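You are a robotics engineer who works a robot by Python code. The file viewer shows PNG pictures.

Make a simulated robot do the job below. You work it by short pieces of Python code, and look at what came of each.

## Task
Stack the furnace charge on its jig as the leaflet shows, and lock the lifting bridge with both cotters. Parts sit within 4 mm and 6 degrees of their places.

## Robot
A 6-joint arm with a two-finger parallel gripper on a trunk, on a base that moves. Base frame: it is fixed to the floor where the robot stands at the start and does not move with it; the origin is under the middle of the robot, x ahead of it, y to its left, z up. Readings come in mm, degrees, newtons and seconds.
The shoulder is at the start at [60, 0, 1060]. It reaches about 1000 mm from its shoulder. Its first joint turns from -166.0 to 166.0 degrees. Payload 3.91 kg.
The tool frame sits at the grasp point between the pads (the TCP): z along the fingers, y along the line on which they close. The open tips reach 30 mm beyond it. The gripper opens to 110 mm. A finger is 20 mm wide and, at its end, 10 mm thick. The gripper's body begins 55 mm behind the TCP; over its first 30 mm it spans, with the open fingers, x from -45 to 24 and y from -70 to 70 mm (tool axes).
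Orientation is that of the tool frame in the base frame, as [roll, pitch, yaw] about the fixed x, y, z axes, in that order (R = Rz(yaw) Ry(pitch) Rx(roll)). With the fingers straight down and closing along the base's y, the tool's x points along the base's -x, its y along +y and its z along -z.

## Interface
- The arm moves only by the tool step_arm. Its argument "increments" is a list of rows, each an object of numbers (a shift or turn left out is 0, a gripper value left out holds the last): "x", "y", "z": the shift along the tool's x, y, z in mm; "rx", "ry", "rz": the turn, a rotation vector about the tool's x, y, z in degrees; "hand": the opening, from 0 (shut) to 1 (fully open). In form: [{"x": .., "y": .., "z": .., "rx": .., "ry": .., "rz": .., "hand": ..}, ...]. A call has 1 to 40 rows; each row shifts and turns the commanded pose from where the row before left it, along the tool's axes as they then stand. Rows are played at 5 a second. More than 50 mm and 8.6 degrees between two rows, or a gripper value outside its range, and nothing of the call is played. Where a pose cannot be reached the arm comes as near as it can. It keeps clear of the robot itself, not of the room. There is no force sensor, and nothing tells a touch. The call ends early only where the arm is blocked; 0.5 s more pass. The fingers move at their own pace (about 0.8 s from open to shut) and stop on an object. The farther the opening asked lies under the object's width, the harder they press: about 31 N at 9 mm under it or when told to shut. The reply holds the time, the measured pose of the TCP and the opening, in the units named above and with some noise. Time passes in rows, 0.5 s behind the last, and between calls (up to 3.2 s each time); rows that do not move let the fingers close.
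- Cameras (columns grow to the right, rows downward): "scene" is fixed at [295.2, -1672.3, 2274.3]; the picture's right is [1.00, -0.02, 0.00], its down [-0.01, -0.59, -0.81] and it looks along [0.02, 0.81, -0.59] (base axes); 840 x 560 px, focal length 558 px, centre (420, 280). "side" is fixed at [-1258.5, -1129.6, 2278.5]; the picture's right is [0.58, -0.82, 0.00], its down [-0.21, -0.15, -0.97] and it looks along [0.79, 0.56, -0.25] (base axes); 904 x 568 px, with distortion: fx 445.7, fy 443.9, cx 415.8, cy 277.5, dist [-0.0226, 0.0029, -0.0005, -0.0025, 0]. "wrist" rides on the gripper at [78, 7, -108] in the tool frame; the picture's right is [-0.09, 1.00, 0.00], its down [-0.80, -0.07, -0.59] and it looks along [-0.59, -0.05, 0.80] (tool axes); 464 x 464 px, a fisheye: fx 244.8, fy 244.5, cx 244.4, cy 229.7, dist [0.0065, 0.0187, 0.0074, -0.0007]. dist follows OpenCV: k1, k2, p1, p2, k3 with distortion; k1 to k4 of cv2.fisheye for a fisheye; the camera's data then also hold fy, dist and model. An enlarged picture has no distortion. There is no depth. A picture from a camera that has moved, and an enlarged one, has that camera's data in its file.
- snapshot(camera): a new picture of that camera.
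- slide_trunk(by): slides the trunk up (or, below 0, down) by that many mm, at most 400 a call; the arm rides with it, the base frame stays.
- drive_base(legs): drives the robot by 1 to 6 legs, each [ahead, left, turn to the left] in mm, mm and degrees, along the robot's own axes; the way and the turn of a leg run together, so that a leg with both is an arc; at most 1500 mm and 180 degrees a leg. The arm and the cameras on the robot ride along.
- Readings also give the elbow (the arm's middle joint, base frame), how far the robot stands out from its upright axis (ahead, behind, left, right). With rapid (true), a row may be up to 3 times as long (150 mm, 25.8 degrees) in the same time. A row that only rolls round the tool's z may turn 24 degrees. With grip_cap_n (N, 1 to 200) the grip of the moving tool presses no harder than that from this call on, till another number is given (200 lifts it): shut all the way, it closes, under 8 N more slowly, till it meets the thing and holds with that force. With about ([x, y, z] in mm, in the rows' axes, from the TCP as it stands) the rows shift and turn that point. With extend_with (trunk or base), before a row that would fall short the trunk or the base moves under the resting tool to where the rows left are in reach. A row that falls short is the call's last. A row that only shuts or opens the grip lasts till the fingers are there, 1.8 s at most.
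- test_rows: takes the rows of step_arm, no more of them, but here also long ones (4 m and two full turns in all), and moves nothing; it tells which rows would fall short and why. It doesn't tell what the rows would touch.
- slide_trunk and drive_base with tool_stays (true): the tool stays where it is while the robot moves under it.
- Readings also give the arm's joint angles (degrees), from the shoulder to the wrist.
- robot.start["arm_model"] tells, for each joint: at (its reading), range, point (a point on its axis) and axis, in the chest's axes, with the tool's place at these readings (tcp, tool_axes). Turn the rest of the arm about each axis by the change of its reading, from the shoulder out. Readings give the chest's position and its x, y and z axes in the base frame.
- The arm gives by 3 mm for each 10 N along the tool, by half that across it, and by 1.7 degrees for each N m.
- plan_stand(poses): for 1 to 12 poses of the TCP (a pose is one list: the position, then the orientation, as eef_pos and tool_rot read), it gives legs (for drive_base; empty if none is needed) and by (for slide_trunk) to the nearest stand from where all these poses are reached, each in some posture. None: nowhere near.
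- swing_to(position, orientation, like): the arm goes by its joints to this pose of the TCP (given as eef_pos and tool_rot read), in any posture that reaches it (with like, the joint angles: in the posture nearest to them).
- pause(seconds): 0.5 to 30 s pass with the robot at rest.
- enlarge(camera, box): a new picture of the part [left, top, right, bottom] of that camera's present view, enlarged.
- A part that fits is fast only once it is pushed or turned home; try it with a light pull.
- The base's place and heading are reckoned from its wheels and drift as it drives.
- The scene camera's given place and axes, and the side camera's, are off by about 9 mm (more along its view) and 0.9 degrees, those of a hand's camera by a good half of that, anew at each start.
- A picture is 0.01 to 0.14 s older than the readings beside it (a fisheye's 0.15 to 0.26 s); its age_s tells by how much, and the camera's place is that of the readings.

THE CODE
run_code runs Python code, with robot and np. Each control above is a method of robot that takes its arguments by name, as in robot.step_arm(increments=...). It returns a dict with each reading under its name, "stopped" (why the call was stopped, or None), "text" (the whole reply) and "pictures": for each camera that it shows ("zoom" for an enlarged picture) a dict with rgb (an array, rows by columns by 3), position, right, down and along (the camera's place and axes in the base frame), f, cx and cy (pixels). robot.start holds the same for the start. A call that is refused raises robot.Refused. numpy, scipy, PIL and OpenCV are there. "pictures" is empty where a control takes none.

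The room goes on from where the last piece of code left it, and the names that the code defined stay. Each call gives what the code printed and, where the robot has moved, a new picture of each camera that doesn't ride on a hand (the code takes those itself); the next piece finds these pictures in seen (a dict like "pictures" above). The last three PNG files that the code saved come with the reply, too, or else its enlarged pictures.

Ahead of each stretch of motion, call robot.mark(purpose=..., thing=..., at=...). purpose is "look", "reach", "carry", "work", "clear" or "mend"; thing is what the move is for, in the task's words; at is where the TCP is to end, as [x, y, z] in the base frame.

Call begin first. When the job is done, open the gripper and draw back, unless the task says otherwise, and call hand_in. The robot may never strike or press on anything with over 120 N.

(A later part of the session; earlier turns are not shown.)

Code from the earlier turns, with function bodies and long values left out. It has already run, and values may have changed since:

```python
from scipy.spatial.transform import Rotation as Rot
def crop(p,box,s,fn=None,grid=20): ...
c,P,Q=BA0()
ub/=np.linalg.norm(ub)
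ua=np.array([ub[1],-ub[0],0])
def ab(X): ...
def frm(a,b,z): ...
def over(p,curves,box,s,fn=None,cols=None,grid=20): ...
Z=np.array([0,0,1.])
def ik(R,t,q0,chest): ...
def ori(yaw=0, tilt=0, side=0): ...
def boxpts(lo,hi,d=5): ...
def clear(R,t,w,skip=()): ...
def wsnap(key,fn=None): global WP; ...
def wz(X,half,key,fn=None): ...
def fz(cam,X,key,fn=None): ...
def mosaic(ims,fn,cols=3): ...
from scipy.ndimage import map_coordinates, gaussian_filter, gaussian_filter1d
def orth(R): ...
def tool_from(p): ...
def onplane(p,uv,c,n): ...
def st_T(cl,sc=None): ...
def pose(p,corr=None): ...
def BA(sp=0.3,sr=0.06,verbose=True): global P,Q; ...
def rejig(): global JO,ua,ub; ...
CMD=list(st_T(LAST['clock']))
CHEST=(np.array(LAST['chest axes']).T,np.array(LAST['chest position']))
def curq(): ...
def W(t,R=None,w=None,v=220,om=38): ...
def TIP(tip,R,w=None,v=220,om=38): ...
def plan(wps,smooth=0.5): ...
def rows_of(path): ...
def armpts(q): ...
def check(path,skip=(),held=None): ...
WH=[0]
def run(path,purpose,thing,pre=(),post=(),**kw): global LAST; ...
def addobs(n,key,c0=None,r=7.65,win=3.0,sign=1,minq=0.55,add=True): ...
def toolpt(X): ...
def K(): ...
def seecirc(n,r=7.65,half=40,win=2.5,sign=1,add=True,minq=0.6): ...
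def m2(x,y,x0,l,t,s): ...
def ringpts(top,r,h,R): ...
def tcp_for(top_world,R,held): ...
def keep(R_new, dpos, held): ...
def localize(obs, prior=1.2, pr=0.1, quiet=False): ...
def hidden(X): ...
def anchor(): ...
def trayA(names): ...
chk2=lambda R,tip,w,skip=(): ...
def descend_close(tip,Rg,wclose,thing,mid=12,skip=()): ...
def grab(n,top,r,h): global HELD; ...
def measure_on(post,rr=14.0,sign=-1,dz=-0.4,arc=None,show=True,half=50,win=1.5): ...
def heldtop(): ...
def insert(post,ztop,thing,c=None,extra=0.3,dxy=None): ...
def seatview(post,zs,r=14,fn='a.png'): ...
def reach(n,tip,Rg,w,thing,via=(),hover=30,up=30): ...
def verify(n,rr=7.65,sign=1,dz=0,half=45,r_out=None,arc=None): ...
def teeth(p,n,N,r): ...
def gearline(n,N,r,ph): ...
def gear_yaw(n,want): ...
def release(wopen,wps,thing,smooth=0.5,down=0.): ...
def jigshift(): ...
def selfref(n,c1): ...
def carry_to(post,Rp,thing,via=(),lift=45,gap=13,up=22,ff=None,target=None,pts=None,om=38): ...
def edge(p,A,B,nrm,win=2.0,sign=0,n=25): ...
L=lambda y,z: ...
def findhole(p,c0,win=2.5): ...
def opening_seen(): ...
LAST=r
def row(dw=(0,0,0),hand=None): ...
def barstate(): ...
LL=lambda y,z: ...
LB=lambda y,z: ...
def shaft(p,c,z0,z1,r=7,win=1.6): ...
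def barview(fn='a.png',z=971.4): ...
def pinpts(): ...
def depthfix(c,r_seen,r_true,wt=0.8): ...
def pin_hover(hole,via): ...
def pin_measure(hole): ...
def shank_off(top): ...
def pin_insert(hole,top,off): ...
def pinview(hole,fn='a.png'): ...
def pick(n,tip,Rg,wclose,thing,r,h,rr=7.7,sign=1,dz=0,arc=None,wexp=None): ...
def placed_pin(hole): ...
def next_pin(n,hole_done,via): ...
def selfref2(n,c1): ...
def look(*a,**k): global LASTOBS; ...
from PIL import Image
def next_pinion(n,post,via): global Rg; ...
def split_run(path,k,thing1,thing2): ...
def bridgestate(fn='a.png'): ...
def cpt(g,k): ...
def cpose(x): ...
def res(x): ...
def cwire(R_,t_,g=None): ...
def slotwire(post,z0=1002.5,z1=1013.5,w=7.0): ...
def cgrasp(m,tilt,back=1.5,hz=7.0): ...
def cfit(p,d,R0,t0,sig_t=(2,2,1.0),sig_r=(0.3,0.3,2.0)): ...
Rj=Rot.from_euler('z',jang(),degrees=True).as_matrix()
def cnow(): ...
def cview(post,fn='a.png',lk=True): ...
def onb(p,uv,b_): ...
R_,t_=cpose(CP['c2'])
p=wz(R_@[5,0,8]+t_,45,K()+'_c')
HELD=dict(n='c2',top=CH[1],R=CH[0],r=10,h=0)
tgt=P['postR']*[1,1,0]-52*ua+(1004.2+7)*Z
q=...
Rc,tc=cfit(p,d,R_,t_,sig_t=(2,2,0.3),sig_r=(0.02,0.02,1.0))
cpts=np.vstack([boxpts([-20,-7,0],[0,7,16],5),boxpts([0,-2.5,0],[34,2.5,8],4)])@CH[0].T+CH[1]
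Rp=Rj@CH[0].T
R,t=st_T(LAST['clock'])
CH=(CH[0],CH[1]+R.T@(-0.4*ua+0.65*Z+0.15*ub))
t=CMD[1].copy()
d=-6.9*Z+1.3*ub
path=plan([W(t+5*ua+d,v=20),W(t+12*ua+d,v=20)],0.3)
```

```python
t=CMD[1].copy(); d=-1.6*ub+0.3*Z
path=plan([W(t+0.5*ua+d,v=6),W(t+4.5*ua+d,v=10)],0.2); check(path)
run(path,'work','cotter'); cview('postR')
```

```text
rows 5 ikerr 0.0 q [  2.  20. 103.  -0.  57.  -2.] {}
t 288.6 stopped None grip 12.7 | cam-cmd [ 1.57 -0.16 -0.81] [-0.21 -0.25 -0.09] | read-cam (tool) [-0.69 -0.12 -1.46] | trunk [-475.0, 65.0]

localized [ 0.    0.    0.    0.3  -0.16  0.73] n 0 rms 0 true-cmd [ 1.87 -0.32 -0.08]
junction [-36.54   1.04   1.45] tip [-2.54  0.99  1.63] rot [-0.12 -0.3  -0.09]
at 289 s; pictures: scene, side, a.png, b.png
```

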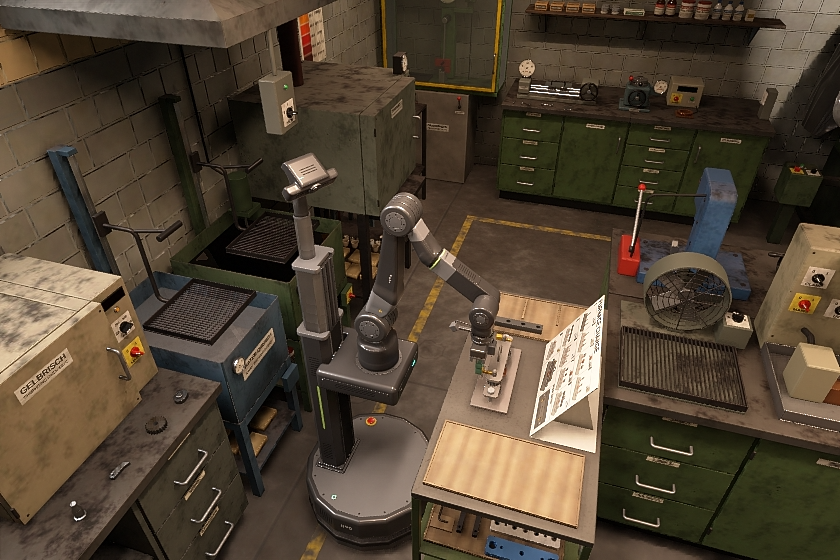

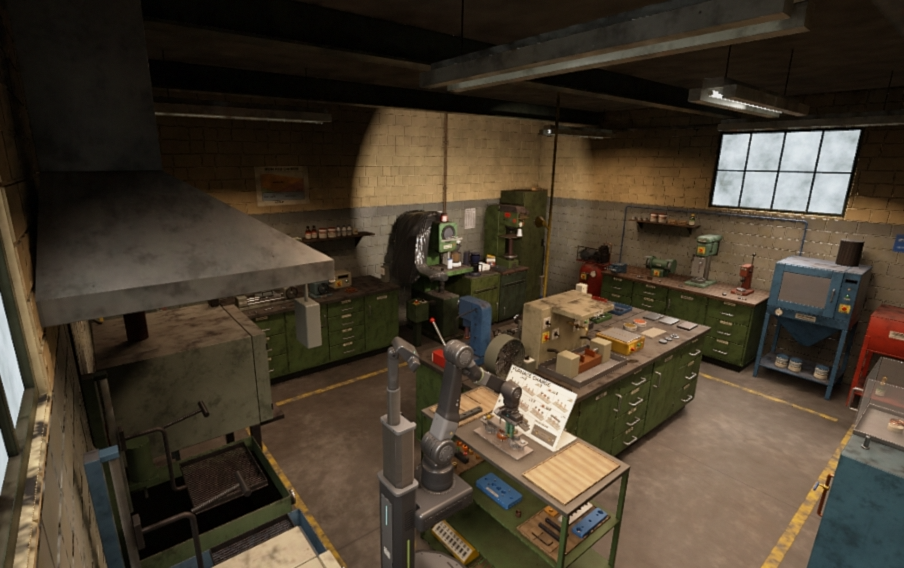

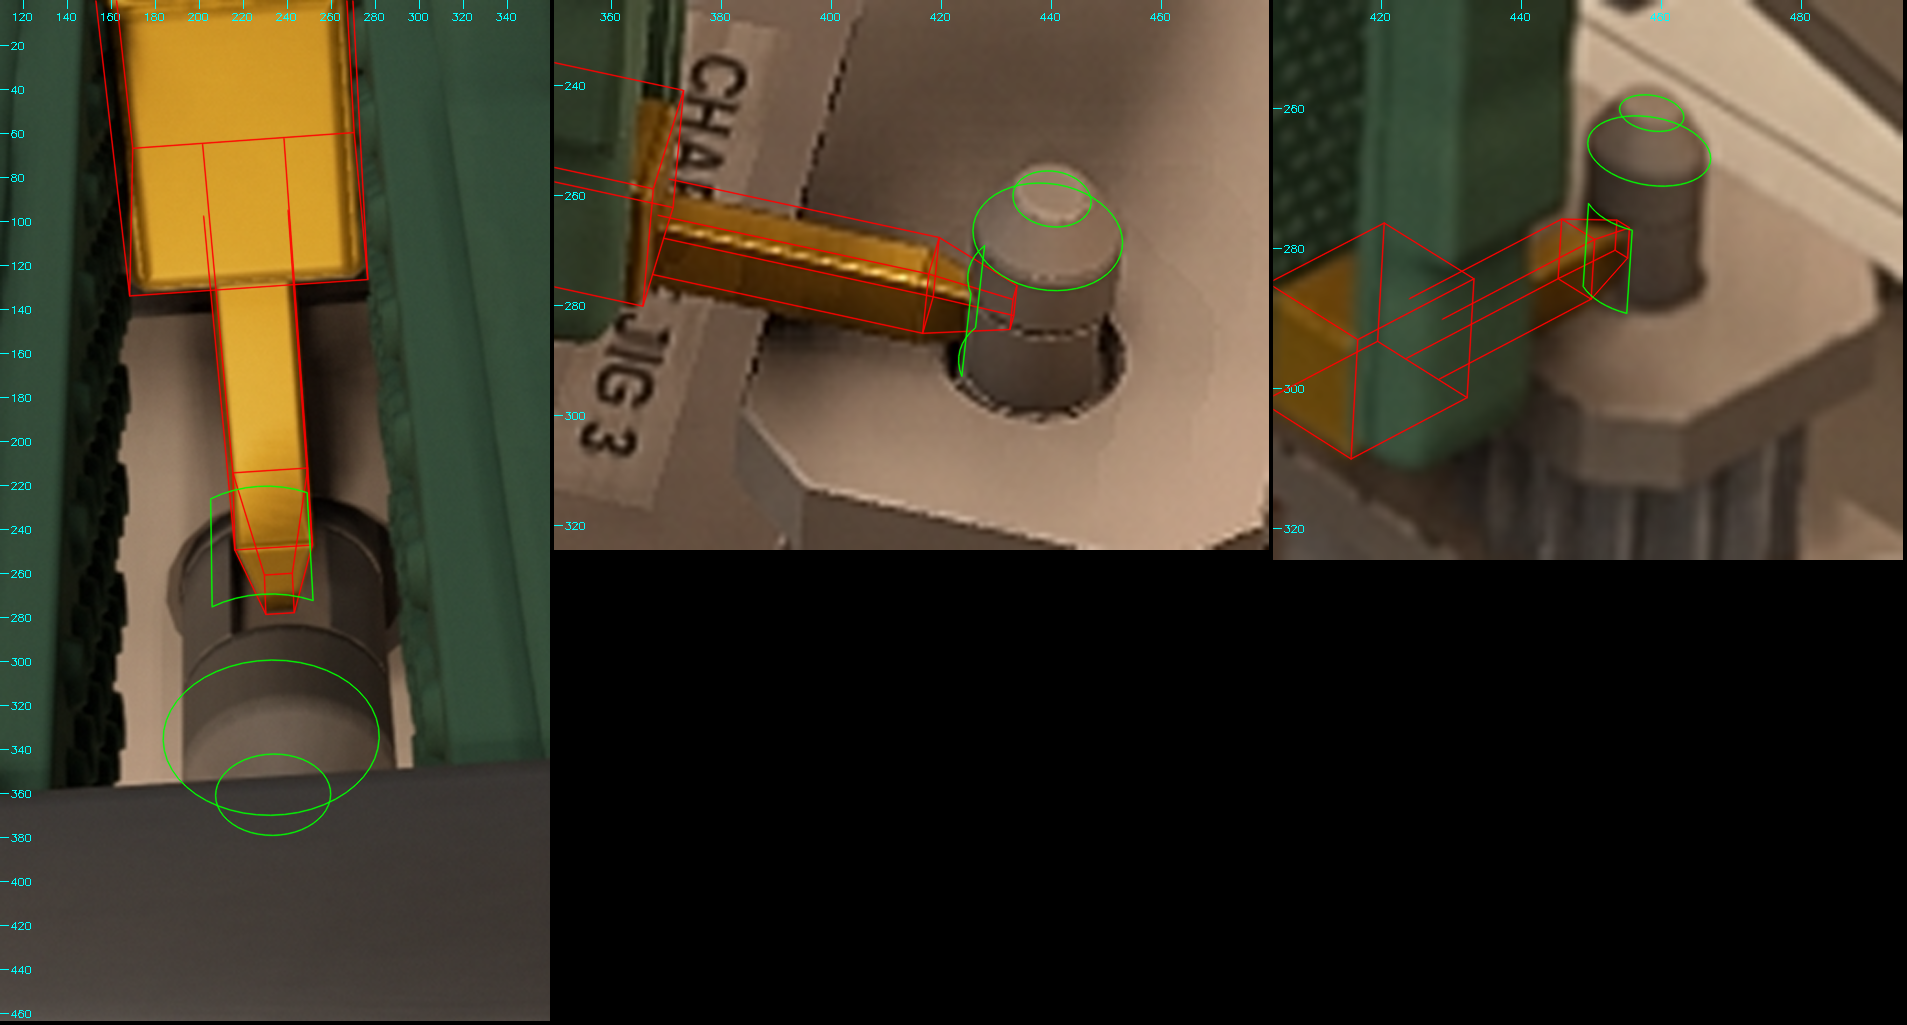

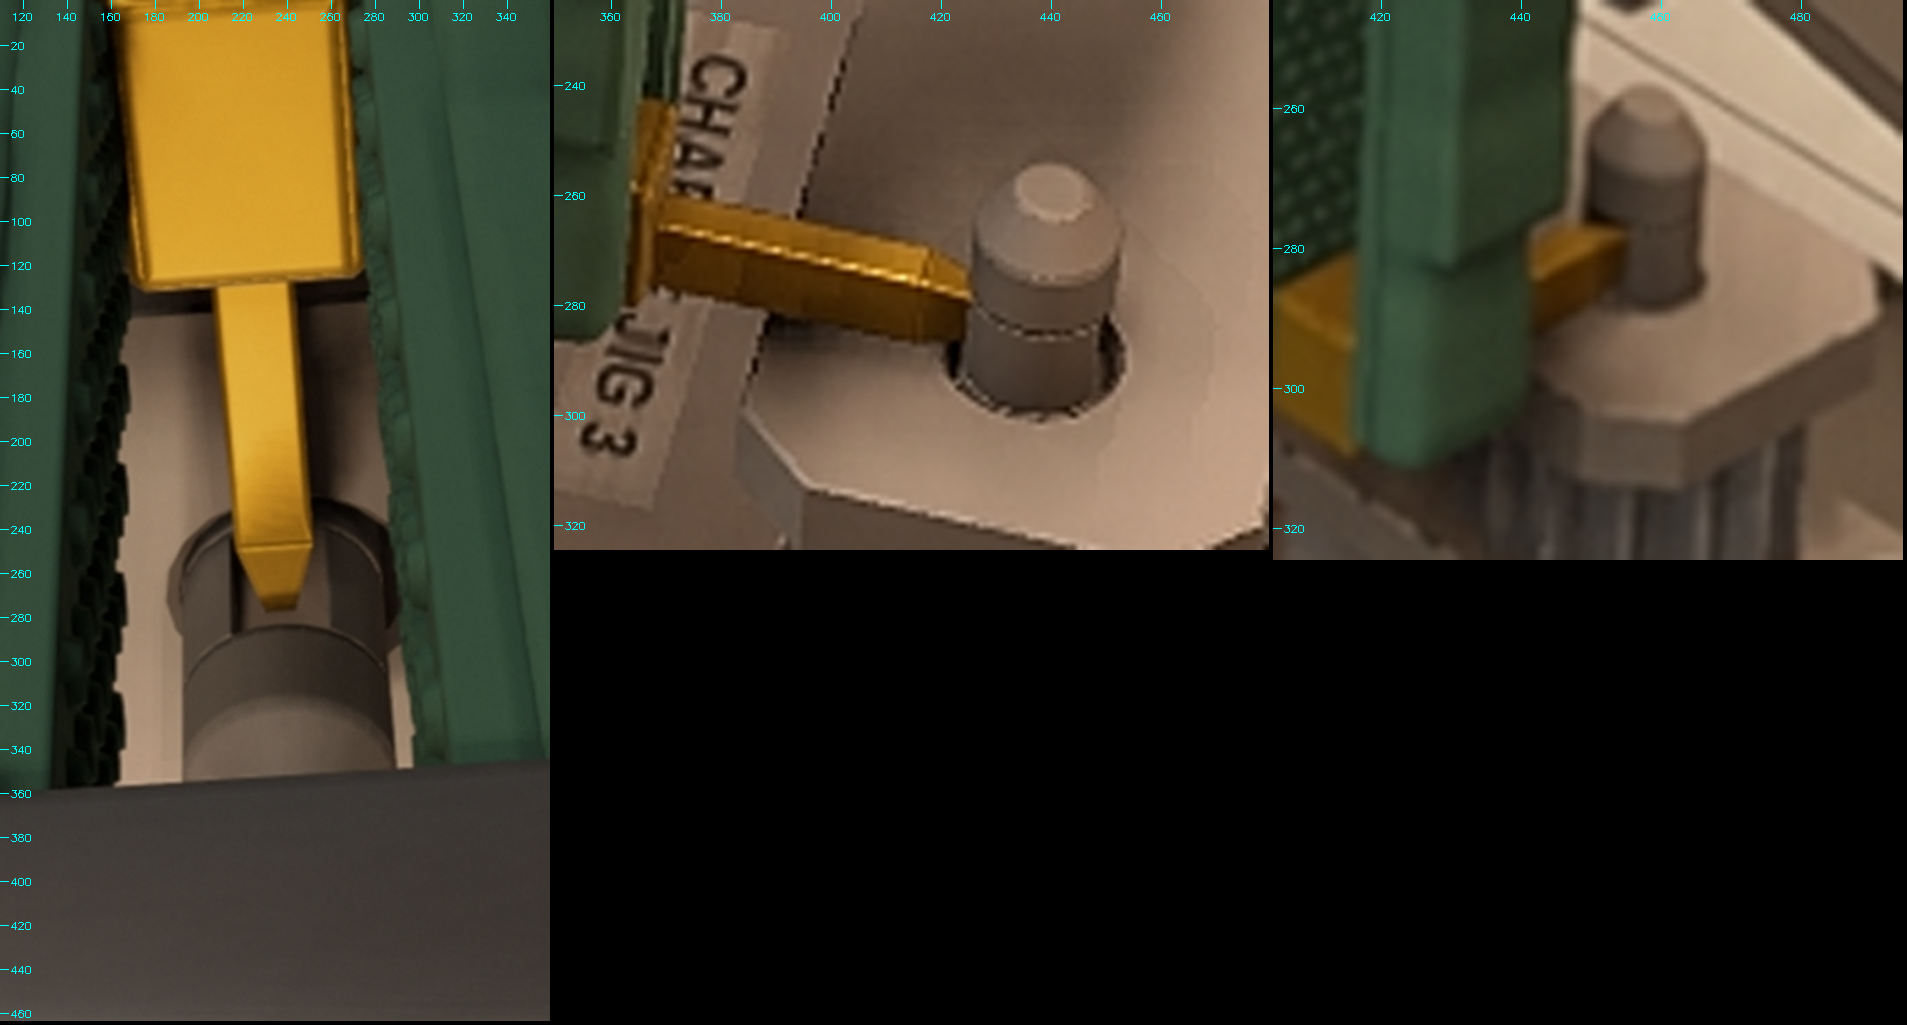

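```python
t=CMD[1].copy(); d=0.2*Z
path=plan([W(t+8*ua+d,v=20),W(t+26*ua+d,v=30),W(t+32.6*ua+d,v=16)],0.3); check(path)
run(path,'work','cotter'); cview('postR')
```

```text
rows 9 ikerr 0.0 q [ 2. 24. 97. -0. 58. -2.] {'pnR': 16.1, 'postR': 0.9}
t 290.6 stopped None grip 12.7 | cam-cmd [-4.85  0.27 -0.49] [ 0.02  0.18 -0.3 ] | read-cam (tool) [-1.03  0.81  2.07] | trunk [-475.0, 65.0]
  postR [-0.83 -0.18] 3.14 0.82 REJ;
localized [ 0.    0.    0.    0.62  0.21 -1.04] n 0 rms 0 true-cmd [-4.23  0.49 -1.53]
junction [-8.4   0.16  0.03] tip [25.6  -0.02 -0.08] rot [-0.04  0.18 -0.3 ]
at 291 s; pictures: scene, side, a.png, b.png
```

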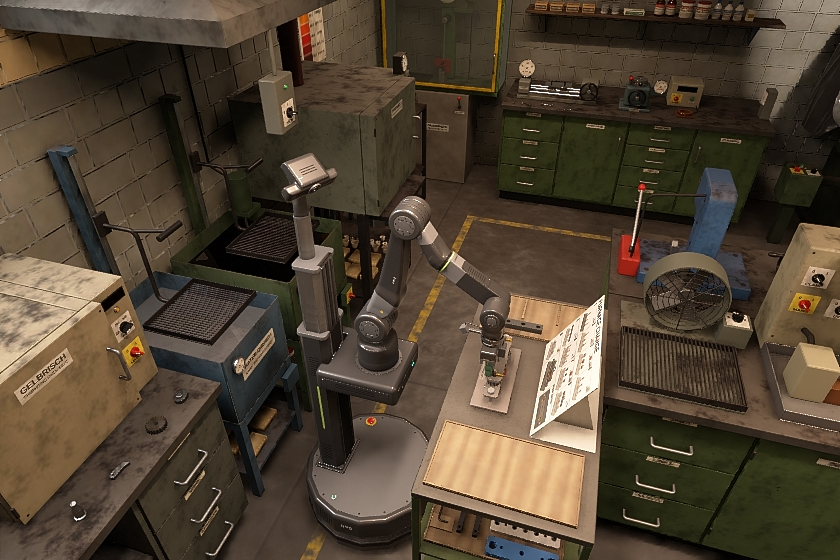

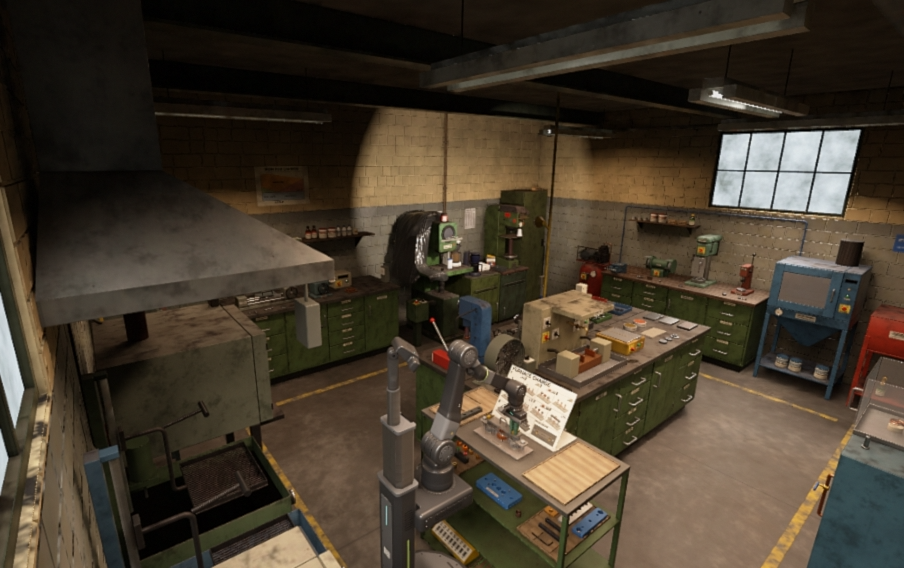

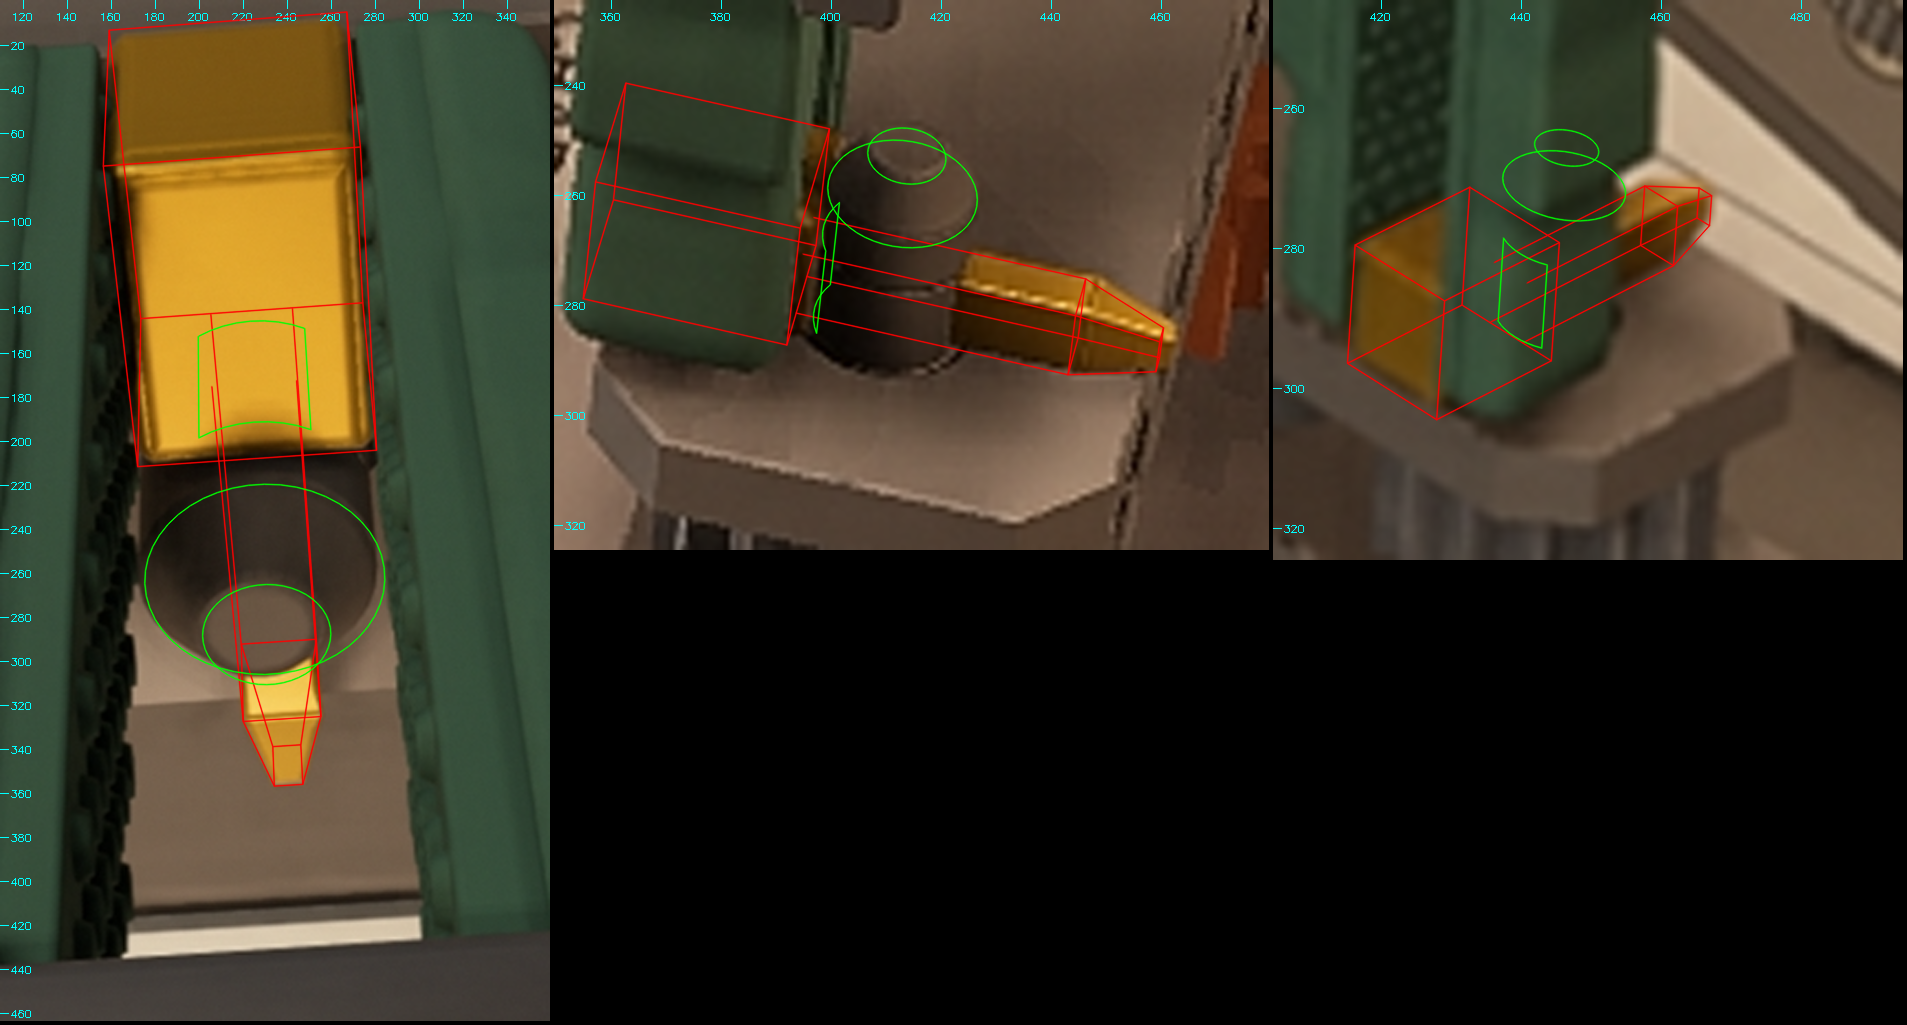

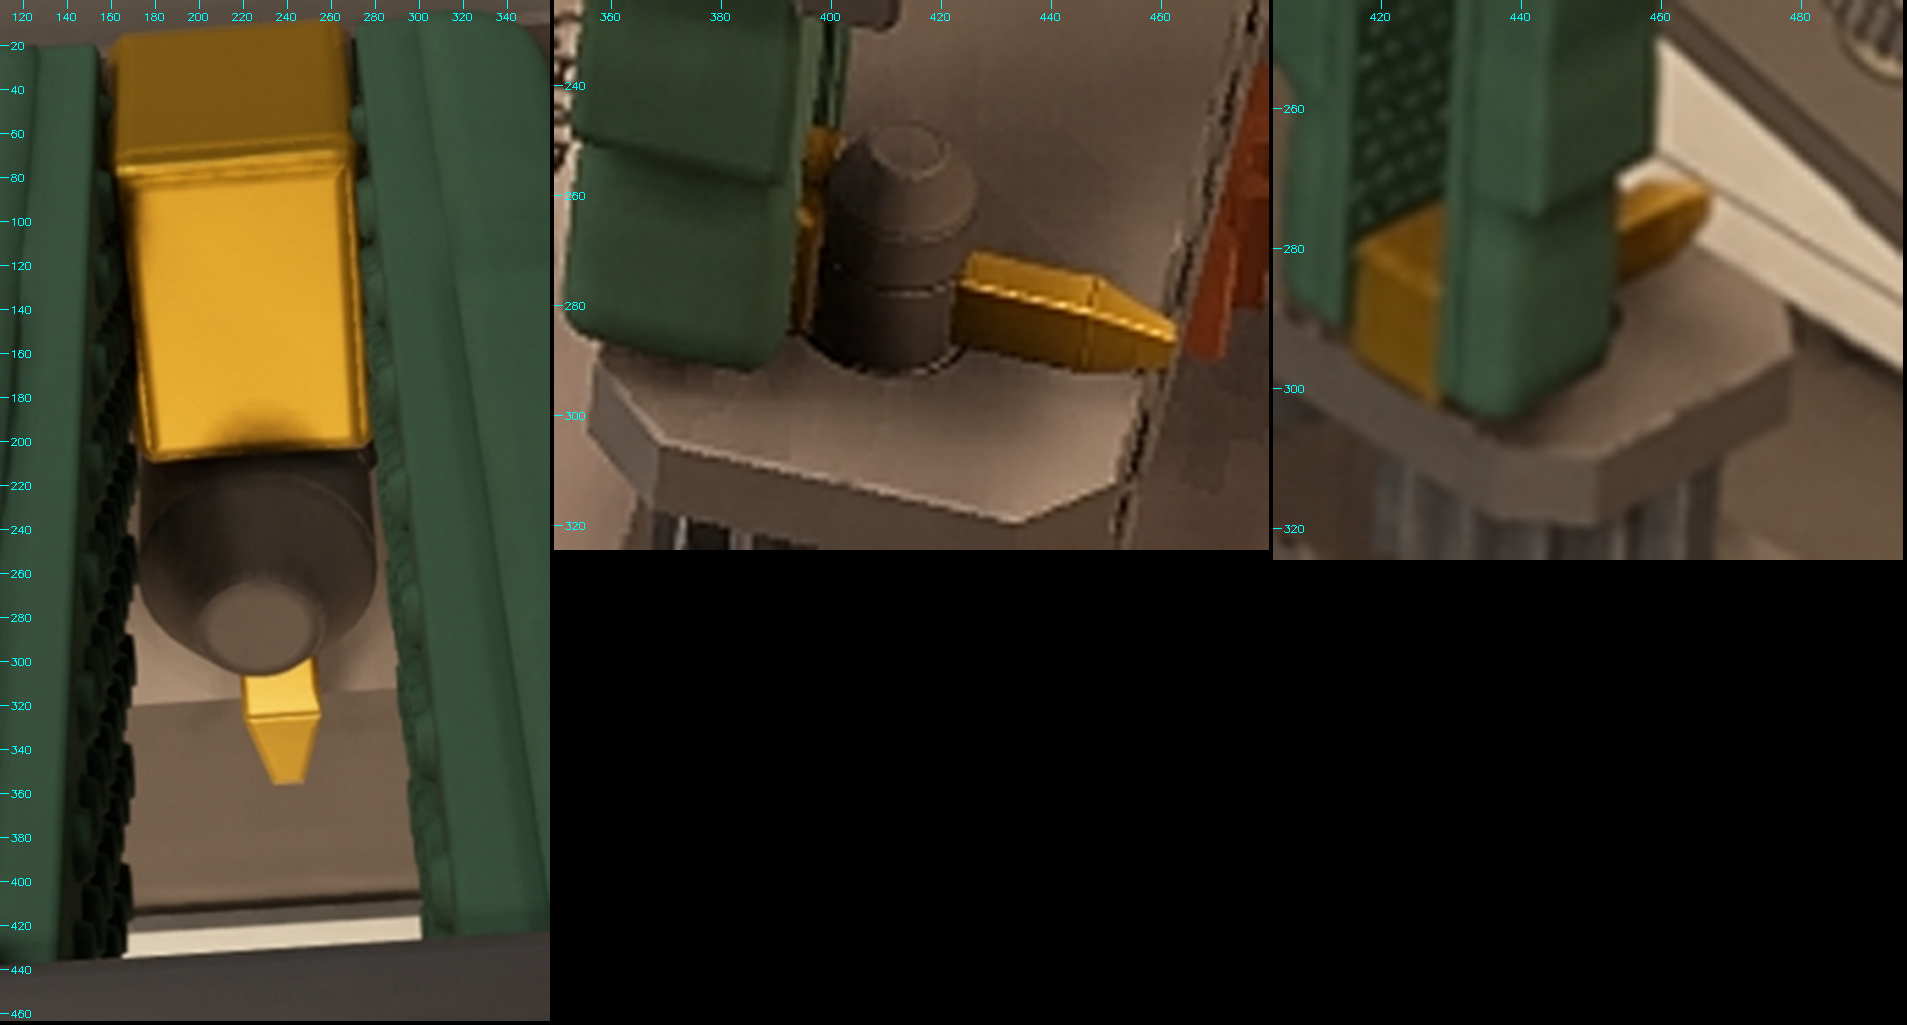

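```python
t1=CMD[1].copy()
release(32,[W(t1+[0,0,34]-4*ua,v=120),W(t1+[0,0,62]-30*ua+6*ub,w=45),TIP(frm(-150,-45,1105),ori(0,-6),60)],'cotter'); localize([],quiet=True); anchor()
a=fz('scene',frm(0,0,985),K()+'_sc'); b=fz('side',frm(0,0,985),K()+'_sd')
p=wz(frm(0,0,990),130,K()+'_all')
mosaic([crop(a,(290,40,570,520),2,None,0),crop(b,(270,130,660,440),3,None,0)],'a.png')
mosaic([WP,crop(p,(0,0,464,464),2,None,0)],'b.png')
ims=[]
for post in('postL','postR'):
    X0=P[post]-13*Z; a1=fz('scene',X0,K()+'_s'+post); b1=fz('side',X0,K()+'_d'+post); cs=cwire(Rj,P[post]*[1,1,0]-7*ua+1004.2*Z)
    ims+=[over(a1,cs,(355,235,485,325),6),over(b1,cs,(410,250,495,320),7.7)]
mosaic(ims,'c.png',2)
```

```text
rows 8 ikerr 0.0 q [ -6.  -5. 111.  -1.  68.   5.] {'postR': 11.6, 'pnR': 19.2}
t 293.8 stopped None grip 60.1 | cam-cmd [ 1.96  1.85 -0.74] [-0.09  0.05 -0.17] | read-cam (tool) [-0.6  -0.23 -0.24] | trunk [-475.0, 65.0]
at 294 s; pictures: scene, side, a.png, b.png, c.png
```

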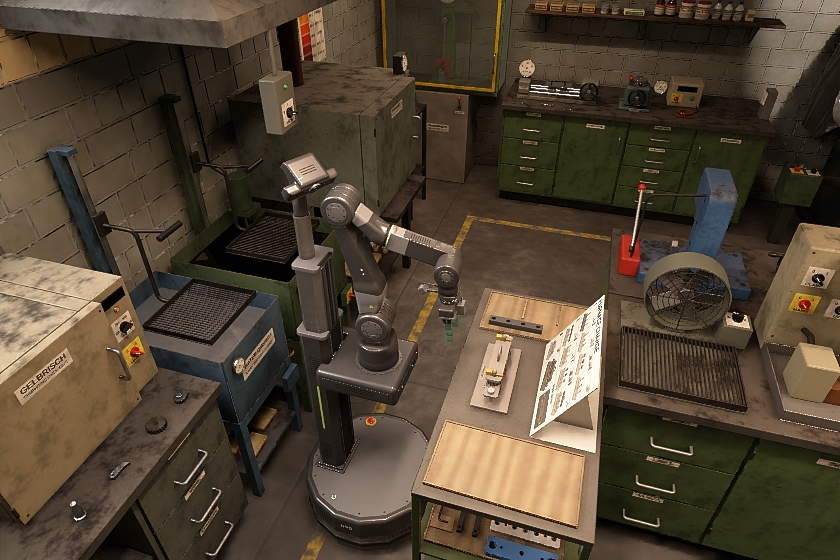

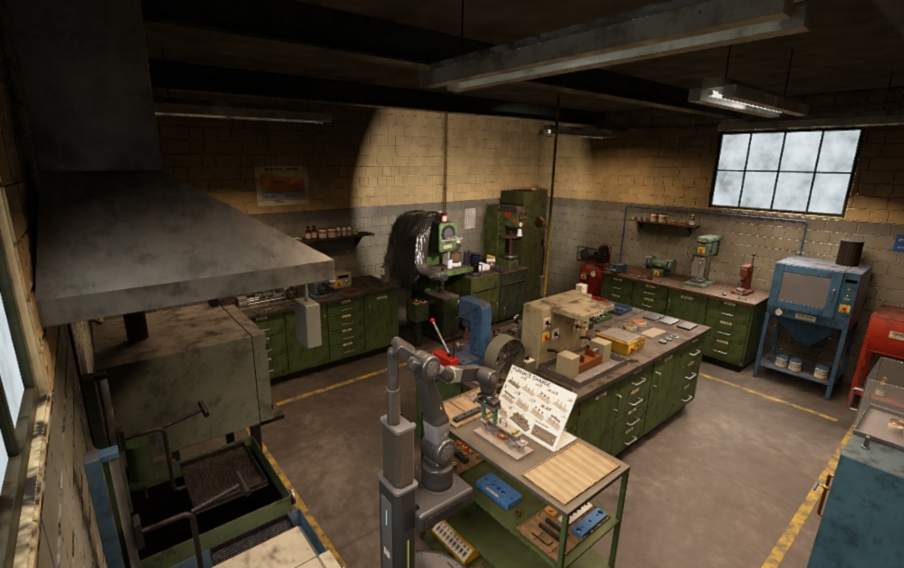

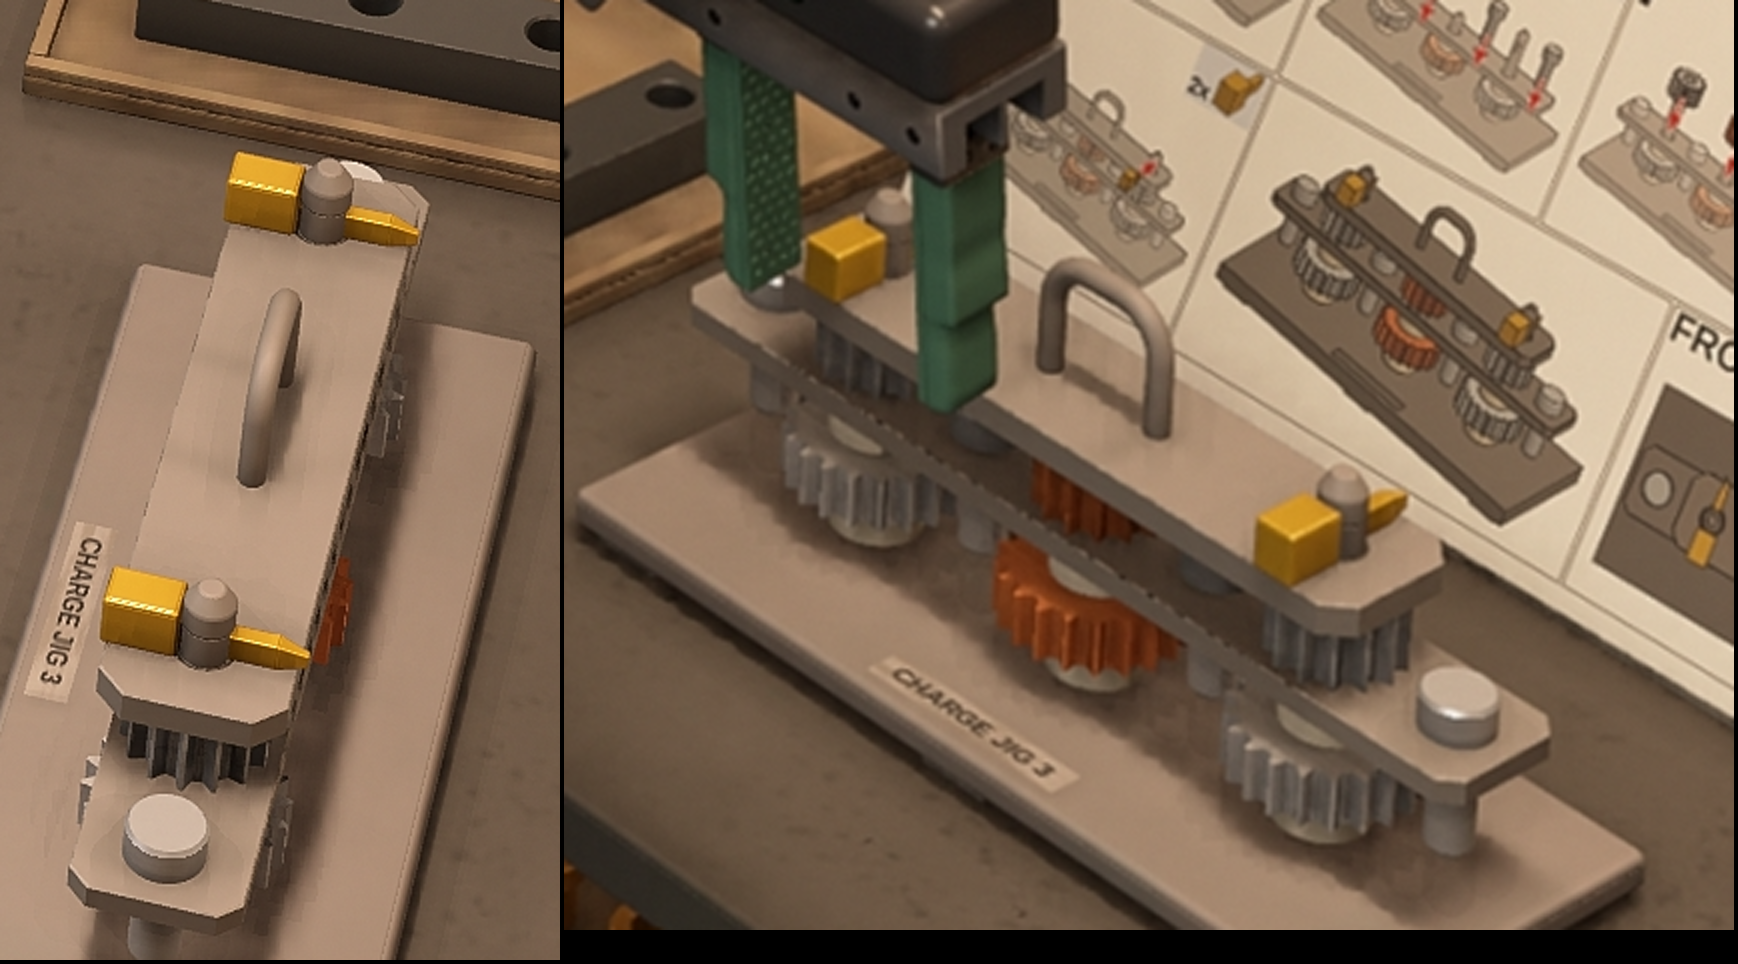

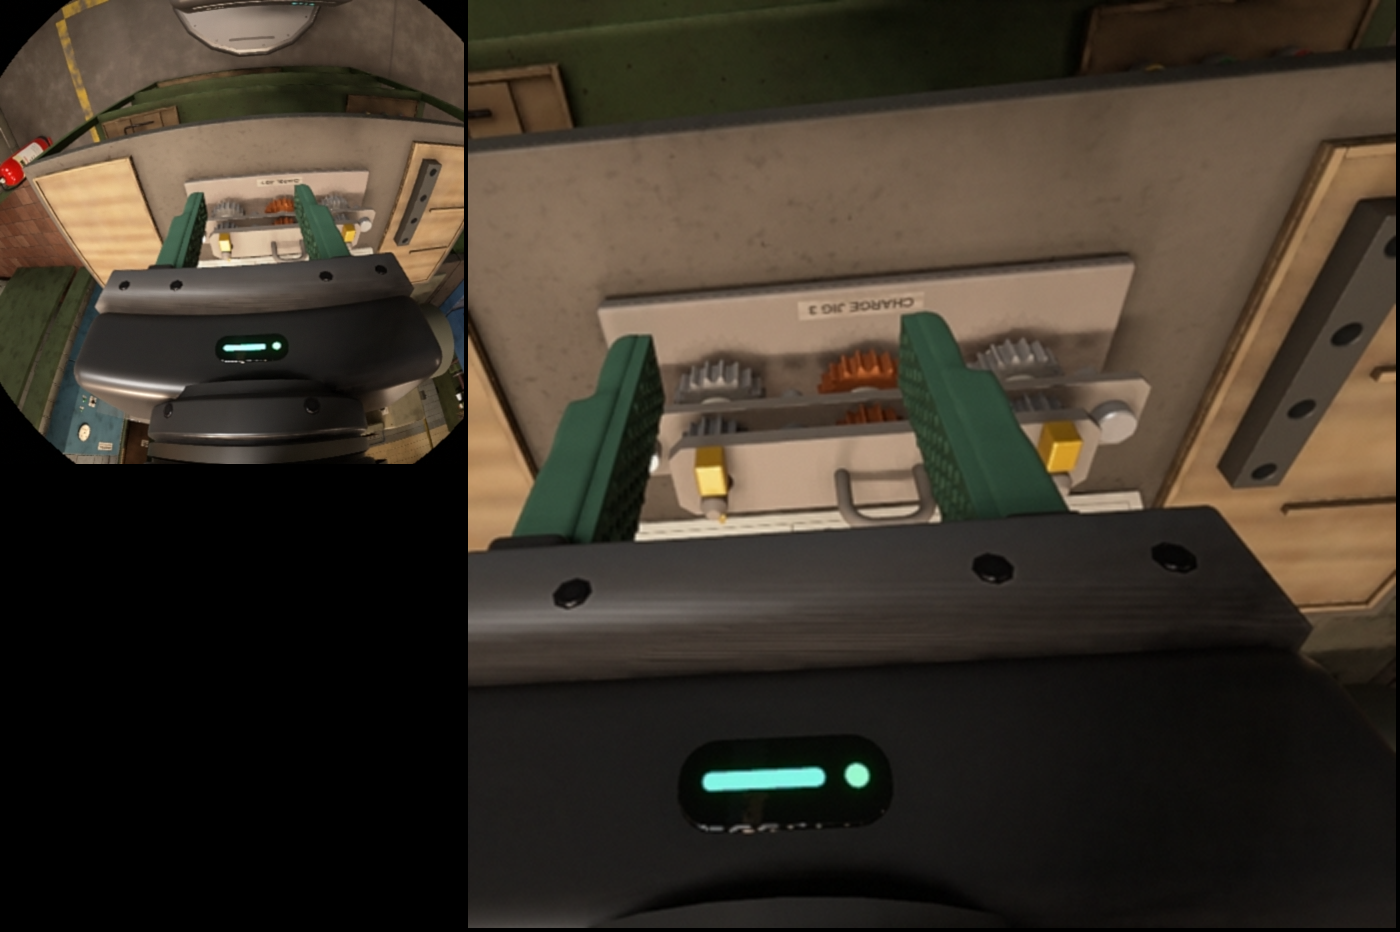

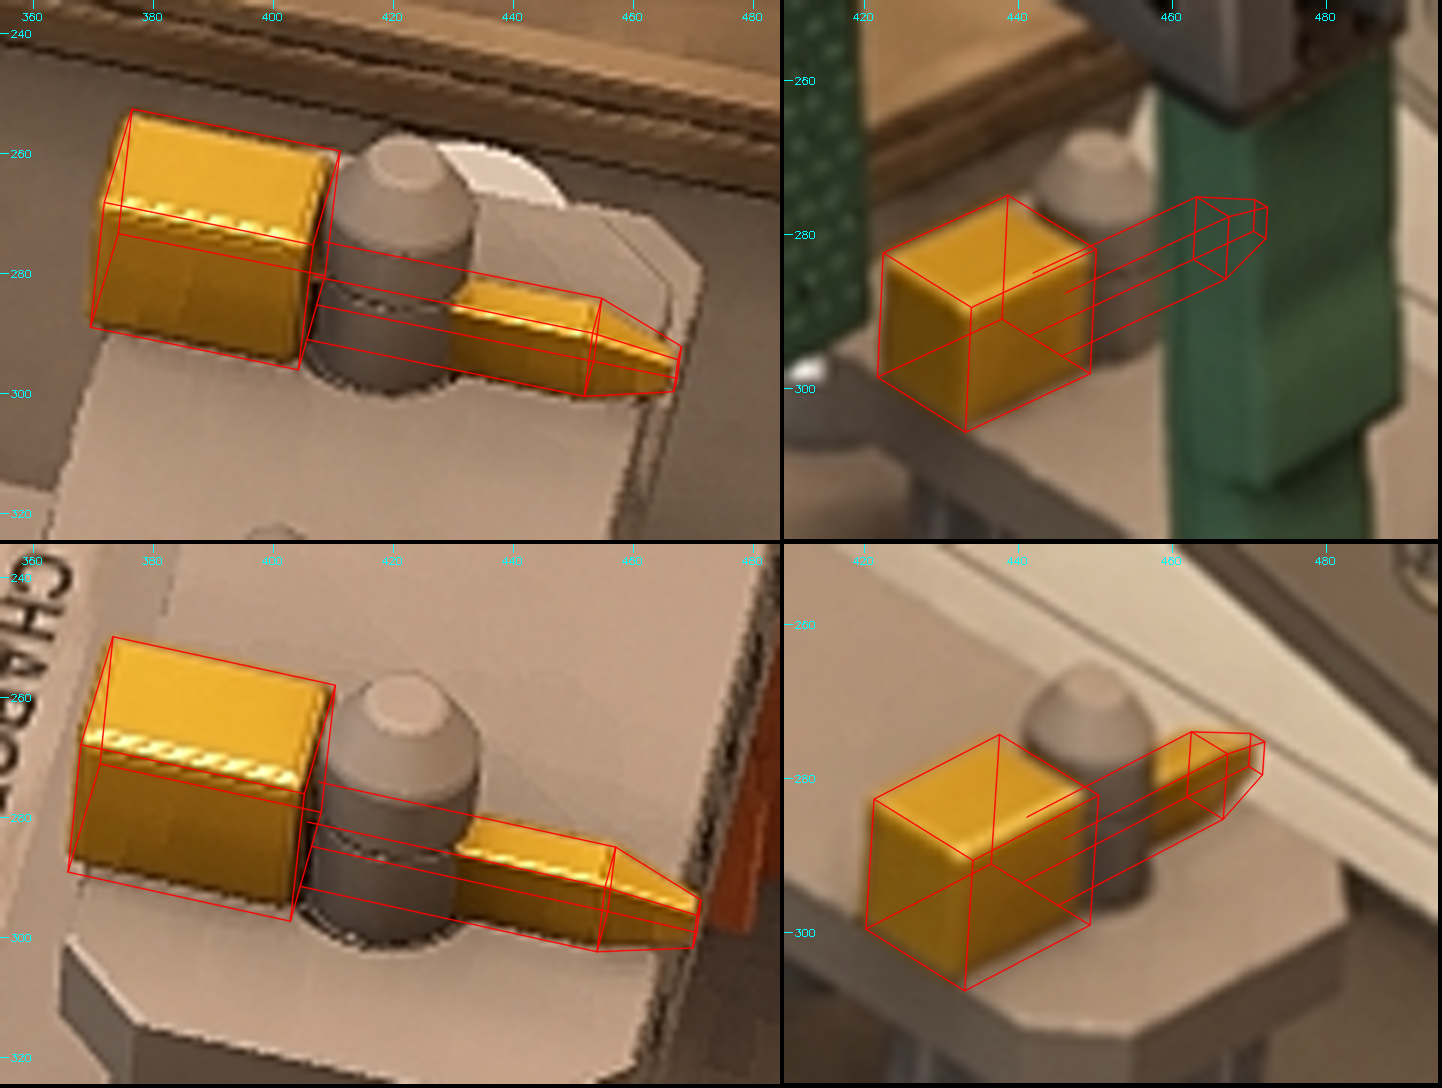

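```python
s0=robot.start['pictures']['scene']['rgb']; s1=robot.snapshot(camera='scene')['pictures']['scene']['rgb']
dd=np.abs(gaussian_filter(s0.astype(float),(1,1,0))-gaussian_filter(s1.astype(float),(1,1,0))).max(2)
Image.fromarray(np.vstack([np.hstack([s0,s1]),np.hstack([np.repeat(np.clip(dd*4,0,255).astype(np.uint8)[...,None],3,2),np.zeros_like(s0)])])).save('a.png')
z=robot.enlarge(camera='side',box=[490,355,590,455])['pictures']['zoom']['rgb']; Image.fromarray(z).save('b.png')
```

```text
at 294 s; pictures: a.png, b.png
```

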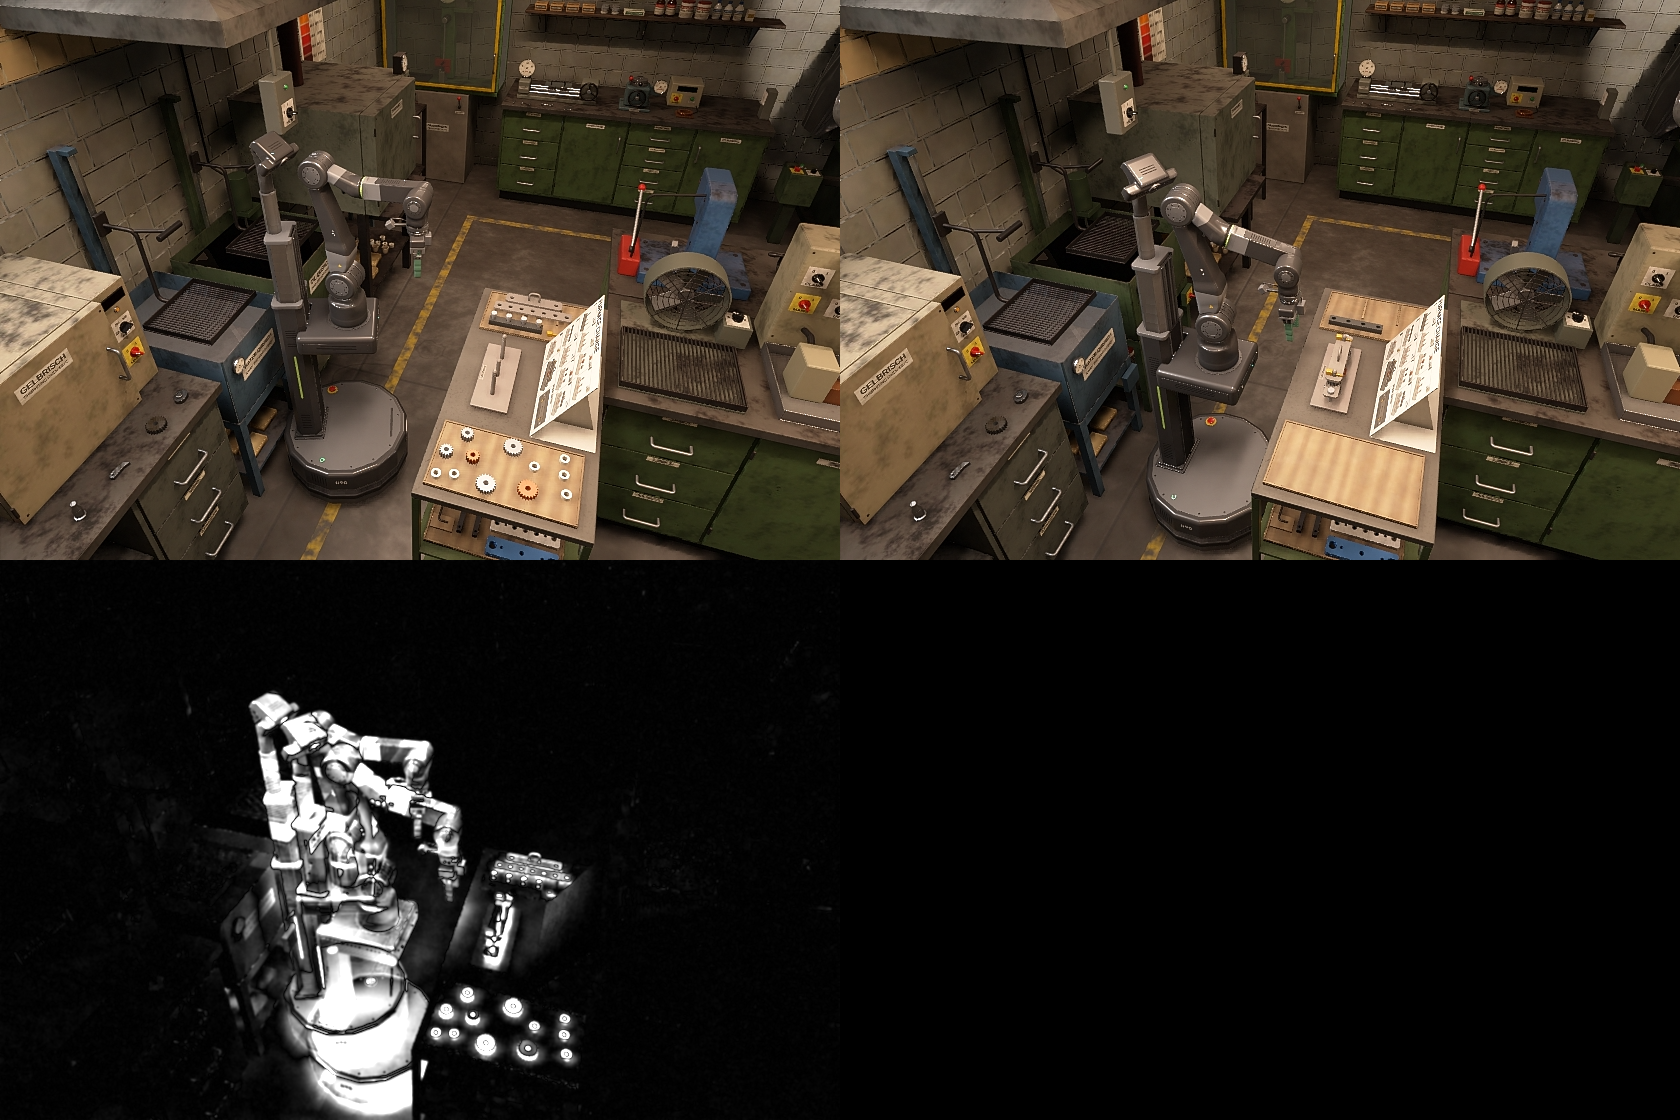

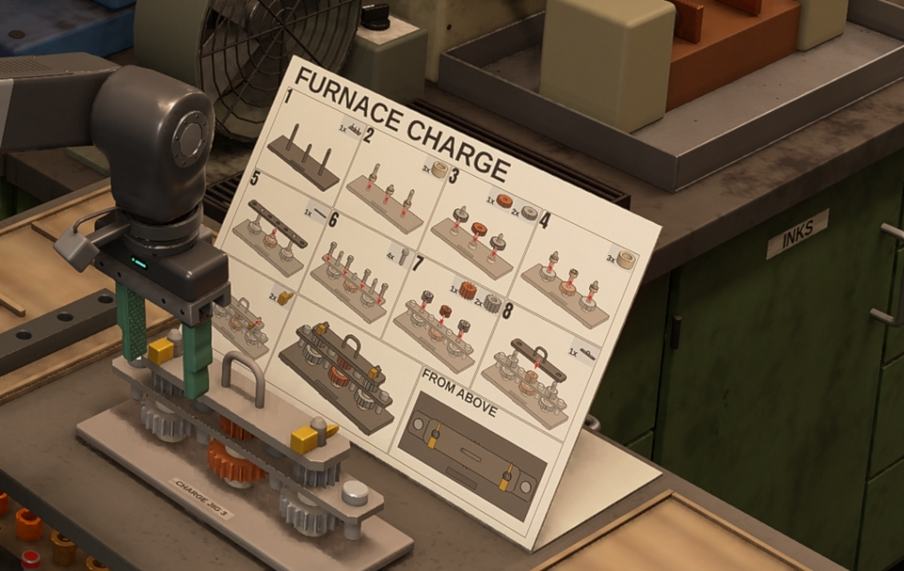

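Request:
hand_in()

```text
Handed in.
```

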